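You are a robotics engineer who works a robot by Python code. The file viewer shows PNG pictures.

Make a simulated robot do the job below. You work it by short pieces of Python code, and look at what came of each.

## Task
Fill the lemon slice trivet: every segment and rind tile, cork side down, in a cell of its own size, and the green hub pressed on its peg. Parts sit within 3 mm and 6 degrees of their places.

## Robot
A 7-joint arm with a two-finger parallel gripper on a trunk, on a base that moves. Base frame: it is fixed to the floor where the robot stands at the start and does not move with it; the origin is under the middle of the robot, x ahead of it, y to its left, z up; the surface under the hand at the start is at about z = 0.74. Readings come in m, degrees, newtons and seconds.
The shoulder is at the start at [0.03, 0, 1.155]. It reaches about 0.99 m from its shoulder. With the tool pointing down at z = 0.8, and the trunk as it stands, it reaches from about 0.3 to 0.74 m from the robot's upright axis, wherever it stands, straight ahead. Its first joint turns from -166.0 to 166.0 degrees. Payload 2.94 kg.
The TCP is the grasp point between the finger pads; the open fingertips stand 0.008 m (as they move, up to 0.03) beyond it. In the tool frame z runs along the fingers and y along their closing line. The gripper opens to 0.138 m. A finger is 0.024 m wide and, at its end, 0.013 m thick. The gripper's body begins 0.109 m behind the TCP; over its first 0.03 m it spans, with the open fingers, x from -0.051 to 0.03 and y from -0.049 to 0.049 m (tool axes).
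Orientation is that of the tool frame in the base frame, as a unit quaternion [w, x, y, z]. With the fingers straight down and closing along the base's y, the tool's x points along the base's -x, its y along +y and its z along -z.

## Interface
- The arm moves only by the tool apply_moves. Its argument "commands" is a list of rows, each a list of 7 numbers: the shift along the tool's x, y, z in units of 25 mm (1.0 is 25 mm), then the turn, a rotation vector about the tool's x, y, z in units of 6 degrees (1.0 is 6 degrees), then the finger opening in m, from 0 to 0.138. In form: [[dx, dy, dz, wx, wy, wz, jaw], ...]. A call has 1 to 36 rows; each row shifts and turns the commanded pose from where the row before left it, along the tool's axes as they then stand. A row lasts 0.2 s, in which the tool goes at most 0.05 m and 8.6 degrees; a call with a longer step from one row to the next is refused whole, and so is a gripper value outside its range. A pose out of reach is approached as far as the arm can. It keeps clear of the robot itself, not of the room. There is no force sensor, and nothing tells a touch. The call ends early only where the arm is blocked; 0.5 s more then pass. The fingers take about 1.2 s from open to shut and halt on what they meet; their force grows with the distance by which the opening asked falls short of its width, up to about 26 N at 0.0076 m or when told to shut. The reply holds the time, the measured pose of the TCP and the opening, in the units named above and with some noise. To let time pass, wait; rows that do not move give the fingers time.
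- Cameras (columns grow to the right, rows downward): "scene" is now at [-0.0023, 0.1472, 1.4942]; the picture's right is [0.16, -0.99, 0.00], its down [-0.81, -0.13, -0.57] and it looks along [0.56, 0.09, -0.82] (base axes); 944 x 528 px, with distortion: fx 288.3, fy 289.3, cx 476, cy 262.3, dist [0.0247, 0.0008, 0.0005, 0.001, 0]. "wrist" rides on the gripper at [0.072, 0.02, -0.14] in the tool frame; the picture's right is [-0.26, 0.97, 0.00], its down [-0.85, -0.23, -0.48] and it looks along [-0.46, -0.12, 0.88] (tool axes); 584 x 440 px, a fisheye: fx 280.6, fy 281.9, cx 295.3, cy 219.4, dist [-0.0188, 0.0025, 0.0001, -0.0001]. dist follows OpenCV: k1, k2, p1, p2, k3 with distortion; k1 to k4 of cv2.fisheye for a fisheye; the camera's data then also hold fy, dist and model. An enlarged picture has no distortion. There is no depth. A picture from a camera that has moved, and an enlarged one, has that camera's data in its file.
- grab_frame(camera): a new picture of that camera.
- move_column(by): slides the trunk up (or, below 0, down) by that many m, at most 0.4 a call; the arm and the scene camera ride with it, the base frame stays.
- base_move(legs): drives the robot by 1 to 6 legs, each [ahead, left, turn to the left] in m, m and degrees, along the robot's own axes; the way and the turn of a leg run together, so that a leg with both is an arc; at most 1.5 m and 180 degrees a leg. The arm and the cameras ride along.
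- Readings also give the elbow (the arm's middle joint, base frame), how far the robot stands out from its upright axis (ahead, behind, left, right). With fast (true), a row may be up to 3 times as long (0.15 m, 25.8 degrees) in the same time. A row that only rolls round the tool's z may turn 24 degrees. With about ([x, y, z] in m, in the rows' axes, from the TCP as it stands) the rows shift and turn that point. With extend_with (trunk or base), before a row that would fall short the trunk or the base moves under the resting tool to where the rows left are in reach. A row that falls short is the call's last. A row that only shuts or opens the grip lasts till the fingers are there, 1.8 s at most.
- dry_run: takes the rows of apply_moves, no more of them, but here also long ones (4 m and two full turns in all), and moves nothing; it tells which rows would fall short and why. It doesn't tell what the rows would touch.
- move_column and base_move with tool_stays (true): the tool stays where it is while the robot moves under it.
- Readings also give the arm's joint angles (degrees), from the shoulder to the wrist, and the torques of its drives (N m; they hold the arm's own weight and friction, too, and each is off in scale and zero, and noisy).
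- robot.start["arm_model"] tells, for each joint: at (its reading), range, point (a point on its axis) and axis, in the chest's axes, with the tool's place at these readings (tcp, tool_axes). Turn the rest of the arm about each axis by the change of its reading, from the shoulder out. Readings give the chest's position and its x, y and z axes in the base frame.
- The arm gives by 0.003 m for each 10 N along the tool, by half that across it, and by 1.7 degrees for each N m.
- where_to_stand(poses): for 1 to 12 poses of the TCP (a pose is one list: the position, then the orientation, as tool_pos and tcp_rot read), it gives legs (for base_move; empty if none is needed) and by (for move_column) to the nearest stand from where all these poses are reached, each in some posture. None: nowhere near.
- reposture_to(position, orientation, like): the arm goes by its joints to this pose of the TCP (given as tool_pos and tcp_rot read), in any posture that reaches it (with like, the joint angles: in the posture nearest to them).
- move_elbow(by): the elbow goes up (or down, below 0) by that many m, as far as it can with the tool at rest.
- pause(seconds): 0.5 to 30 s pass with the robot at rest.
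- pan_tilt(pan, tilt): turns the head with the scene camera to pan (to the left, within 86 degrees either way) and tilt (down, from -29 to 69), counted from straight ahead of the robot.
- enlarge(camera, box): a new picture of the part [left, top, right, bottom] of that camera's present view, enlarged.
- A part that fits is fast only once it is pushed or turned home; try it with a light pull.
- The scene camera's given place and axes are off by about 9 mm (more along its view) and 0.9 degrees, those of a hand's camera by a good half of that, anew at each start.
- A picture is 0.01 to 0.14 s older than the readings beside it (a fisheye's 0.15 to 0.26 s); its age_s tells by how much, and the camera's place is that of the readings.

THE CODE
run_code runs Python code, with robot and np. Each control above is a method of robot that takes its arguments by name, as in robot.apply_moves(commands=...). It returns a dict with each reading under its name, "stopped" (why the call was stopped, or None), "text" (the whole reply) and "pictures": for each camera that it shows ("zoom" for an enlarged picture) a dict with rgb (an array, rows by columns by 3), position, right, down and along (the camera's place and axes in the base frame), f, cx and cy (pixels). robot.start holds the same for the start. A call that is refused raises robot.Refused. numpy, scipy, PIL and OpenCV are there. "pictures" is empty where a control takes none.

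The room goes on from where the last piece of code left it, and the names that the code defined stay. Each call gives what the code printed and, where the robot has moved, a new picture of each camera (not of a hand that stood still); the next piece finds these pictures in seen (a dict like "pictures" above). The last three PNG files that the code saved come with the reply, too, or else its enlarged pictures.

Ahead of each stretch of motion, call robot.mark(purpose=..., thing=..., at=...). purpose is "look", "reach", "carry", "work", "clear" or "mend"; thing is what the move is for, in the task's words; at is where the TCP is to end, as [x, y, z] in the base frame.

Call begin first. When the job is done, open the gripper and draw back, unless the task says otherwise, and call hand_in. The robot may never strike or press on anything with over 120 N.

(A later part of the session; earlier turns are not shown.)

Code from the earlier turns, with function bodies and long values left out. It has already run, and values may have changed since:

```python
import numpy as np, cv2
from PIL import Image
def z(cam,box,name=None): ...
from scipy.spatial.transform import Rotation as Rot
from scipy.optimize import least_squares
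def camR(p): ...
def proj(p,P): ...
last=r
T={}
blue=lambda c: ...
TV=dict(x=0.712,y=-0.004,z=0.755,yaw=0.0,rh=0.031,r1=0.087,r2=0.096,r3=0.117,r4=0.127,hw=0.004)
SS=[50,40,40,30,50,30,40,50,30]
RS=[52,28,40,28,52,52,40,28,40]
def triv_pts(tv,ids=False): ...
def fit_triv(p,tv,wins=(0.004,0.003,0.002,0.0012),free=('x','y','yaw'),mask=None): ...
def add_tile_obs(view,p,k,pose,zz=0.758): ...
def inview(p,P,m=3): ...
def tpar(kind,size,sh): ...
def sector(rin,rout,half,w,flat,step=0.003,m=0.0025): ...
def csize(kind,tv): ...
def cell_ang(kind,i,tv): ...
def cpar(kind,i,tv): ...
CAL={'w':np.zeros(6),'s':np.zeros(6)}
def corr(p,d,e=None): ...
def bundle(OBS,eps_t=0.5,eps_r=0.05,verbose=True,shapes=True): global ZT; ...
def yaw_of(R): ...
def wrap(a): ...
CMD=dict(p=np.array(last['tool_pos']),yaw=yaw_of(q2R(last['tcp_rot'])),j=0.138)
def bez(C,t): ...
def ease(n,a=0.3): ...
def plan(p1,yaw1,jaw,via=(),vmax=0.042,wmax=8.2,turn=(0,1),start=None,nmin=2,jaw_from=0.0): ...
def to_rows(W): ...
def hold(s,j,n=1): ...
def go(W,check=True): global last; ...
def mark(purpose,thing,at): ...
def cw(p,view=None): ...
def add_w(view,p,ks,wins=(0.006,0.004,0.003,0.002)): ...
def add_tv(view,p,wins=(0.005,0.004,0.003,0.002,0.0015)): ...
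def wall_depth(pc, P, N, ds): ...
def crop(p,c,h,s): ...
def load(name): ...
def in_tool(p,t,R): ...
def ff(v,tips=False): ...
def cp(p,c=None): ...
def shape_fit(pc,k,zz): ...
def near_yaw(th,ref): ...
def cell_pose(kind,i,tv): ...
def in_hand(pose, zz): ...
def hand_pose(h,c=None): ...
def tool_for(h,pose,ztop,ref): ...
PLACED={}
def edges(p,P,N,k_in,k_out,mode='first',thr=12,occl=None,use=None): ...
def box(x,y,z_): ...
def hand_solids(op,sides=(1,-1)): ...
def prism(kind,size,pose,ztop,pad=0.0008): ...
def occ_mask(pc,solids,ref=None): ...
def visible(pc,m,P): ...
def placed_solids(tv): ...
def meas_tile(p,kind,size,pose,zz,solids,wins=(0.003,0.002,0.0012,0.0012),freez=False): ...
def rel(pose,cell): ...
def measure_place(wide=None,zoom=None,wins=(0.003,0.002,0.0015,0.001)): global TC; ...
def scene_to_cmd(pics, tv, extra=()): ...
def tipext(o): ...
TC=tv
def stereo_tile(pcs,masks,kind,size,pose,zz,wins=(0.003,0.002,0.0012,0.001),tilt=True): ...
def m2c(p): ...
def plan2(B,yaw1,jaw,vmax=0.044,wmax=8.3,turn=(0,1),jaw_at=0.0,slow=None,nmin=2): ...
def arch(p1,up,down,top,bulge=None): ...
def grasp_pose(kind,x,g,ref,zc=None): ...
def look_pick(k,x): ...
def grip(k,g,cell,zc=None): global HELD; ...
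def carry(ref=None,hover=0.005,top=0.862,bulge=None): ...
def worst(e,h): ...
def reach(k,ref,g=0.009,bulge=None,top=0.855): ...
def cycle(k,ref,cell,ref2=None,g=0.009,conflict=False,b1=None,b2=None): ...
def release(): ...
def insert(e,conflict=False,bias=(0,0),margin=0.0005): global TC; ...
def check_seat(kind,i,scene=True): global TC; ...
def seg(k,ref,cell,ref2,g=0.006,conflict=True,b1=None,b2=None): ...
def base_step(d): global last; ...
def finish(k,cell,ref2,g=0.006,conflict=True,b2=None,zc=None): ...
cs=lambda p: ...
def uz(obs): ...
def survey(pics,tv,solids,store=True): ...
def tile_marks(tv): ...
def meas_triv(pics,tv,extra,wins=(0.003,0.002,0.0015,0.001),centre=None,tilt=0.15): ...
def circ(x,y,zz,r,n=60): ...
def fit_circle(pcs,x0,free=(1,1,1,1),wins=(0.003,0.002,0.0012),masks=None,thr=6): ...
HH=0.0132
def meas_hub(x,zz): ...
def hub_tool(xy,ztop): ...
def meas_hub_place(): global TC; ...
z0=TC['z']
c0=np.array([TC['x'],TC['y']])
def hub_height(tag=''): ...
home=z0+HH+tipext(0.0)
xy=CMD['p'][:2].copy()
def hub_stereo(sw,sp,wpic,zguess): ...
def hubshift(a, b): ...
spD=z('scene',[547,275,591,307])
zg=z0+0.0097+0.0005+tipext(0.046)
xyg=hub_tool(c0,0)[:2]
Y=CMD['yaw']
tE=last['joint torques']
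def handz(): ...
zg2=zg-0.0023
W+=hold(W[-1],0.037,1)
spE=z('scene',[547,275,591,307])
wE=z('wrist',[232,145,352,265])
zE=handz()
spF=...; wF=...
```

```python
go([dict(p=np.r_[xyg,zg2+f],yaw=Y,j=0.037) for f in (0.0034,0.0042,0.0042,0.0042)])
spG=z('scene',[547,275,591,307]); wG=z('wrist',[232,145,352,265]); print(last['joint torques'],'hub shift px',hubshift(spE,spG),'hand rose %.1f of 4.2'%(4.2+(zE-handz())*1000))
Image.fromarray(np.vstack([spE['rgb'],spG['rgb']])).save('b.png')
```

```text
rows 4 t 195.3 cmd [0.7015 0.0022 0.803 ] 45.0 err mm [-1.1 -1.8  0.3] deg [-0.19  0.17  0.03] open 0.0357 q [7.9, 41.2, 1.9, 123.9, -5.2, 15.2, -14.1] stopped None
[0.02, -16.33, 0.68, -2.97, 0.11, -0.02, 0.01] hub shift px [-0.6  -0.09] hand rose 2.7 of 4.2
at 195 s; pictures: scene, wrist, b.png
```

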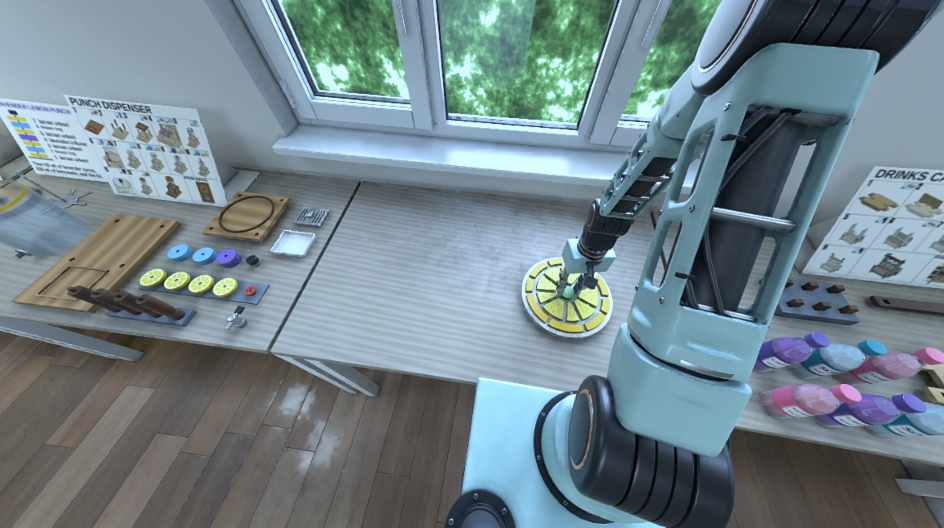

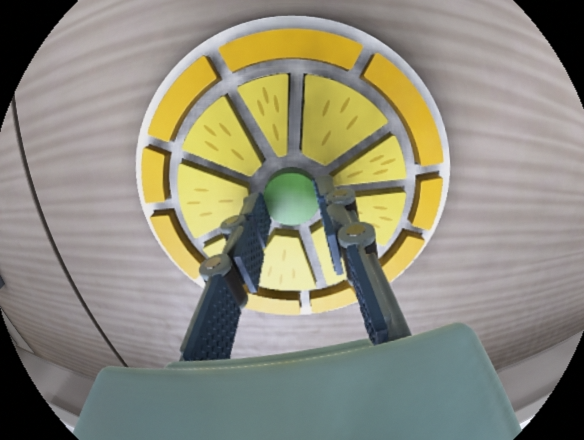

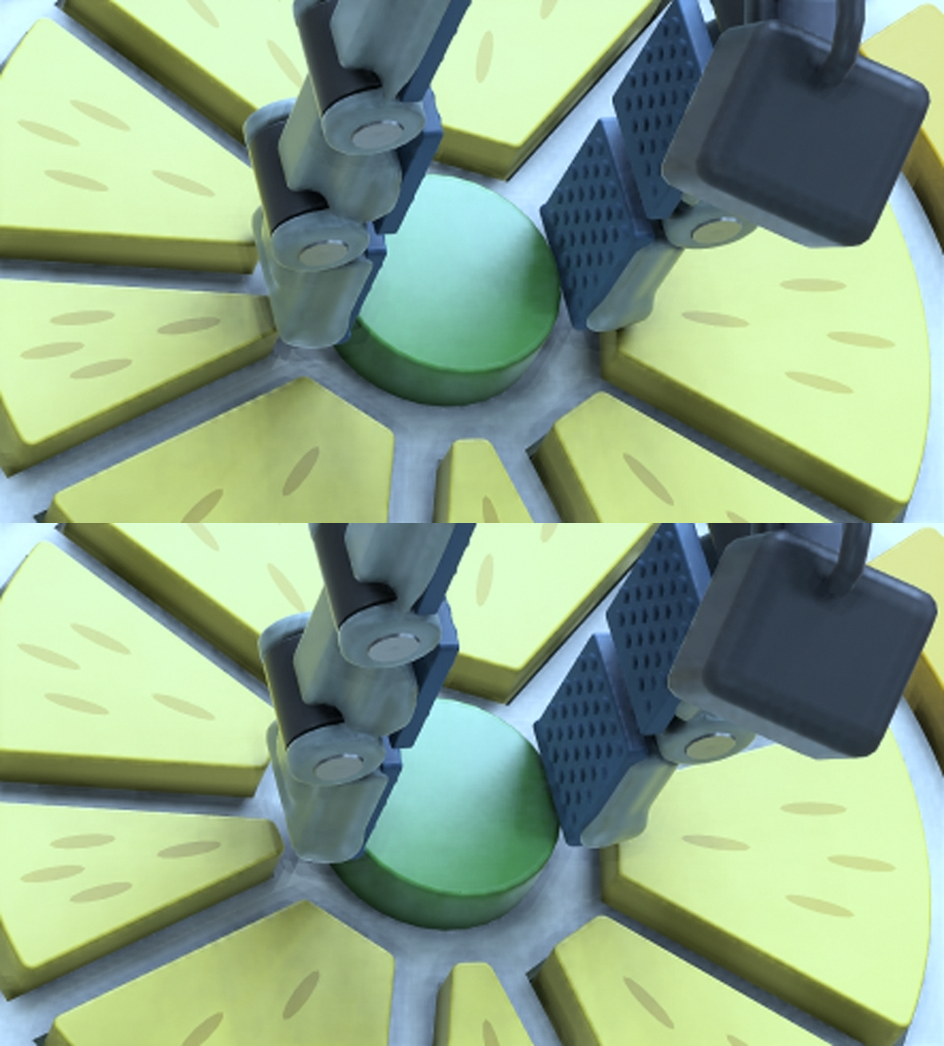

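```python
p1=CMD['p']+[0,0,0.14]; mark('clear','green hub',p1)
W=plan(p1,CMD['yaw'],0.138,jaw_from=0.05); go(W+hold(W[-1],0.138,1))
wf=z('wrist',[195,50,405,260]); sw=z('scene',[510,245,625,345]); sw['cam']='scene'
hs=hand_solids(0.138)
tv,tl,n,med,D=meas_triv([wf],{**TC,'z':z0},hs,wins=(0.004,0.003,0.002,0.0012)); print({k:round(float(tv[k]),4) for k in('x','y','z','yaw')},tl,n,med)
base=corr(sw,CAL['s']); cc=np.array([tv['x'],tv['y'],tv['z']]); P,N=triv_pts(tv); P2,N2=tile_marks(tv); d=np.r_[-1.5,2.3,(tv['z']-TV['z'])*1000,0,0,-0.3]
def mv(p,d):
    R=Rot.from_rotvec(d[3:],degrees=True).as_matrix(); return in_tool(p,cc+R@(p['position']-cc)+d[:3]*1e-3,R@camR(p))
for w in (0.005,0.004,0.003,0.002,0.0015,0.001):
    pc=mv(base,d); DD=[(P,edges(pc,P,N,w,w,mode='white',use=visible(pc,occ_mask(pc,hs+placed_solids(tv)),P),occl=lambda c:min(c[0],c[1])-c[2]>30)),(P2,edges(pc,P2,N2,min(w,0.003),min(w,0.003),thr=8))]
    f=lambda v:np.concatenate([((proj(mv(base,v),Q[ok])-e[ok])*n[ok]).sum(1)/sc[ok]*1000 for Q,(e,n,ok,sc) in DD]+[(v[:3]-d[:3])*0.05,v[3:]*1.0])
    so=least_squares(f,d,loss='cauchy',f_scale=0.3 if w<0.0025 else 1.5); d=so.x
ps=mv(base,d); pw=cp(wf); print('scene fit',d.round(2),np.median(np.abs(so.fun)).round(3))
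ms=[occ_mask(q,hs) for q in (pw,ps)]
for (kd,i) in sorted(PLACED):
    size=(SS if kd=='s' else RS)[i]; cell=cell_pose(kd,i,tv)
    x_,oks,med,Pp=stereo_tile([pw,ps],ms,kd,size,cell,tv['z']+0.0097,wins=(0.0025,0.0015,0.001))
    print(kd,i,size,PLACED[kd,i],T[PLACED[kd,i]]['size'],'off',rel(x_,cell).round(1),'proud %.1f'%((x_[3]-tv['z'])*1000),'tilt',x_[4:].round(1),[float(o) for o in oks],round(med,2))
x,oks,med=fit_circle([pw,ps],[tv['x'],tv['y'],tv['z']+HH,0.0196],masks=ms,wins=(0.0015,0.0012,0.001),thr=5); print('hub',((x[:2]-cc[:2])*1000).round(2),'top %.1f'%((x[2]-tv['z'])*1000),x[3],oks,med)
Image.fromarray(cv2.resize(wf['rgb'],None,fx=1.5,fy=1.5,interpolation=cv2.INTER_CUBIC)).save('a.png'); Image.fromarray(cv2.resize(sw['rgb'],None,fx=1.4,fy=1.4,interpolation=cv2.INTER_CUBIC)).save('b.png')
```

```text
rows 6 t 196.9 cmd [0.7015 0.0022 0.943 ] 45.0 err mm [-1.2 -0.9 -1.7] deg [-0.36 -0.03  0.03] open 0.1379 q [10.0, 20.4, 4.5, 124.7, -3.2, 35.2, -15.8] stopped None
{'x': 0.7017, 'y': 0.0029, 'z': 0.7556, 'yaw': -3.0179} [0.025  0.1374] (np.int64(120), np.int64(239)) 0.032450877205584316
scene fit [-2.17  2.68  2.21  0.03  0.1  -0.34] 0.112
r 0 52 r4 52 off [ 0.5  0.  -0. ] proud 10.3 tilt [ 0.7 -0.3] [1.0, 1.0] 0.03
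r 1 28 r2 28 off [0.7 0.1 0.7] proud 9.2 tilt [-2.2  0.1] [1.0, 0.44] 0.03
r 2 40 r5 40 off [ 1.  0. -0.] proud 9.2 tilt [-1.   0.4] [1.0, 1.0] 0.06
r 3 28 r9 28 off [-0.4 -0.9  0.4] proud 9.9 tilt [0.8 0.5] [1.0, 1.0] 0.06
r 4 52 r6 52 off [0.  0.9 0.5] proud 10.0 tilt [-0.9 -0.4] [1.0, 1.0] 0.15
r 5 52 r1 52 off [-0.7 -0.   0.2] proud 9.9 tilt [-1.6  0.2] [1.0, 1.0] 0.1
r 6 40 r3 40 off [ 0.2 -0.3  0.3] proud 9.9 tilt [ 1.9 -0.2] [1.0, 1.0] 0.05
r 7 28 r8 28 off [ 0.3 -0.9 -0.1] proud 10.2 tilt [-0.7 -1. ] [1.0, 1.0] 0.09
r 8 40 r7 40 off [ 0.4  0.3 -0.2] proud 10.1 tilt [-2.3 -0.8] [1.0, 1.0] 0.04
s 0 50 sH 50 off [-0.2  0.2  0.1] proud 10.2 tilt [-0.1 -0.4] [1.0, 0.0] 0.04
s 1 40 sB 40 off [ 0.4 -0.6 -0.4] proud 9.5 tilt [ 0.5 -0.4] [1.0, 0.0] 0.04
s 2 40 sG 40 off [-1.5  0.2  0.1] proud 10.5 tilt [0.5 0.5] [1.0, 0.0] 0.02
s 3 30 sA 30 off [-1.4  0.6  0.3] proud 9.8 tilt [-0.4 -0.4] [1.0, 0.52] 0.05
s 4 50 sC 50 off [-0.2 -0.   0.5] proud 9.7 tilt [ 0.1 -0.4] [1.0, 1.0] 0.06
s 5 30 sE 30 off [-0.7  0.2  1.4] proud 9.6 tilt [0.5 0.4] [1.0, 1.0] 0.04
s 6 40 sD 40 off [-0.2  0.7 -1.5] proud 9.6 tilt [-0.  -0.3] [1.0, 1.0] 0.02
s 7 50 sF 50 off [-1.  -0.1  0. ] proud 9.9 tilt [-0.1 -0.5] [1.0, 1.0] 0.03
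s 8 30 sI 30 off [-0.6 -0.2  0.6] proud 10.1 tilt [-0.5  0.1] [1.0, 0.76] 0.07
hub [0.36 0.05] top 12.8 0.01951329029888178 [np.float64(1.0), np.float64(1.0)] 0.196
at 197 s; pictures: scene, wrist, a.png, b.png
```

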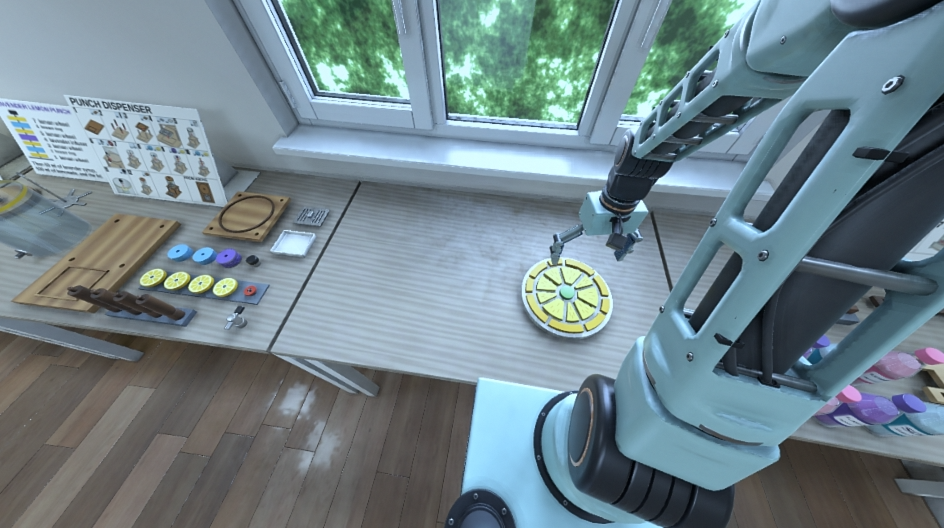

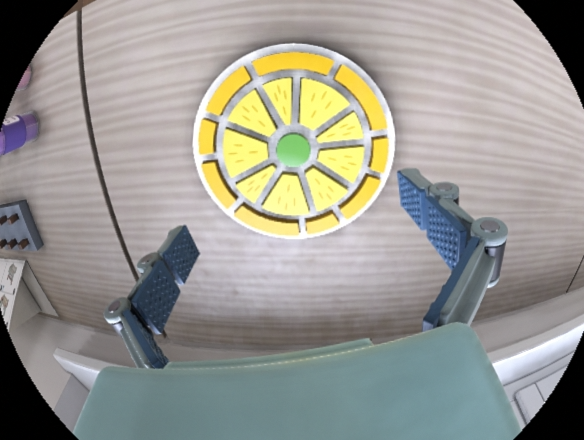

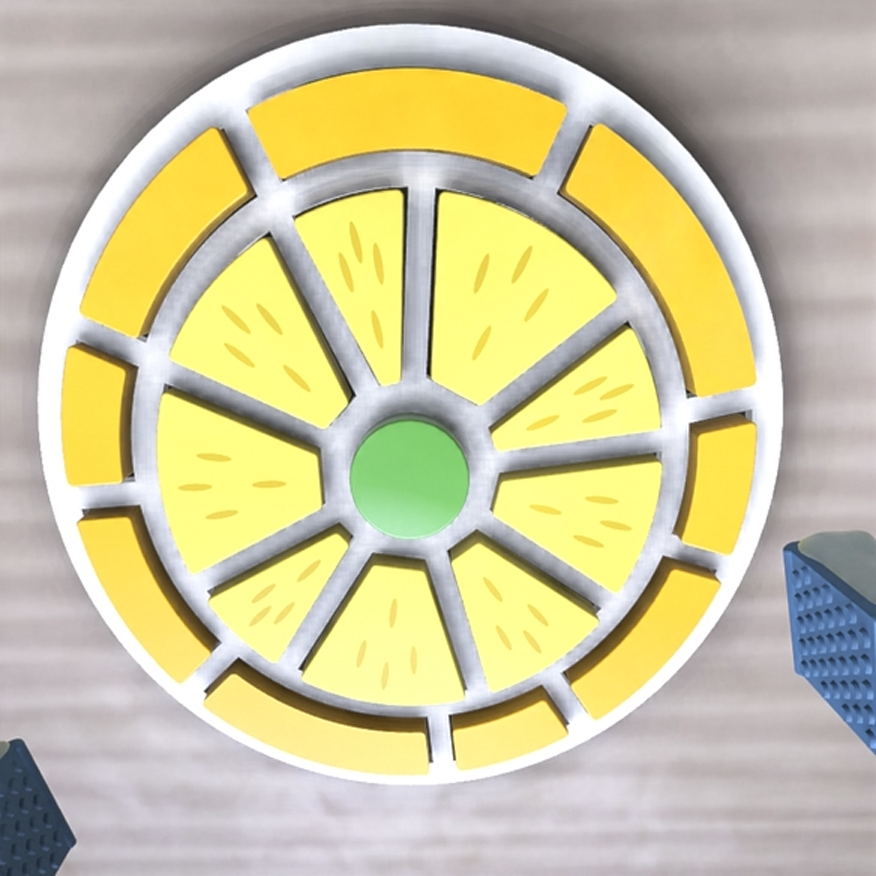

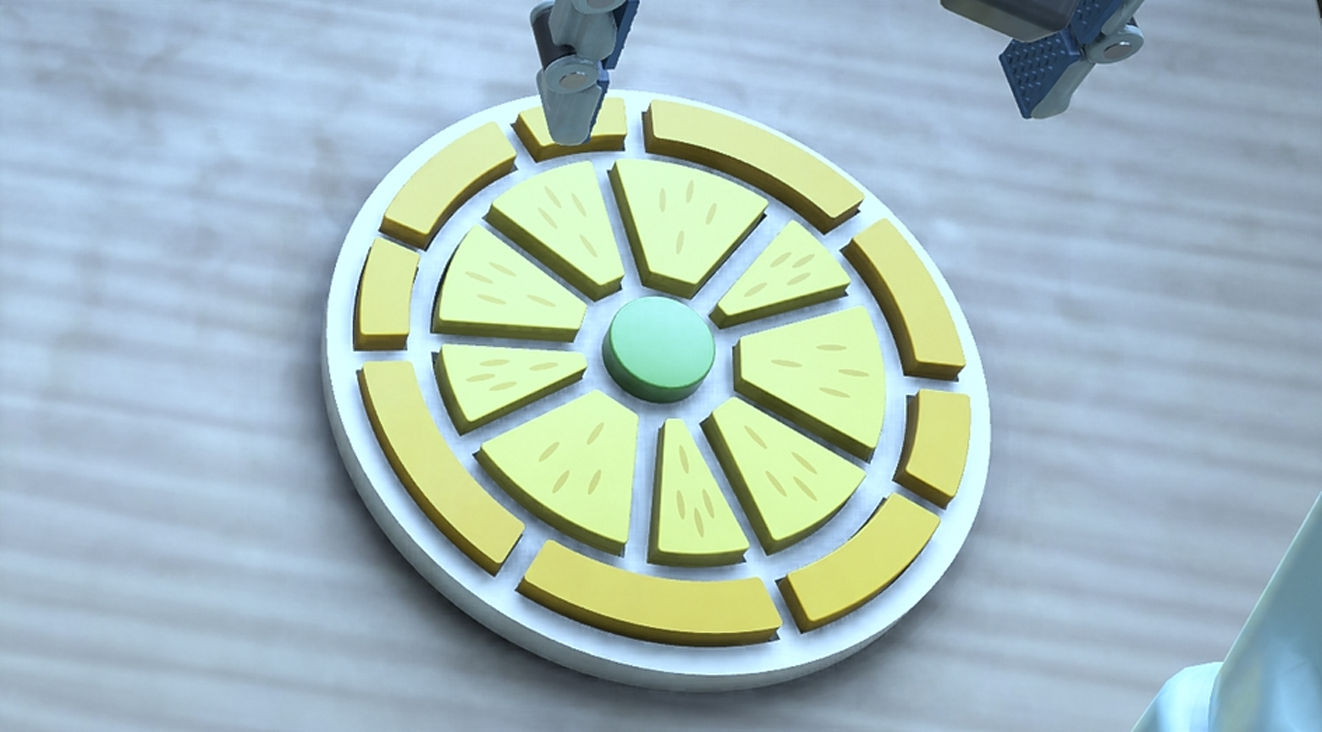

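Request:
hand_in()

```text
Handed in.
```

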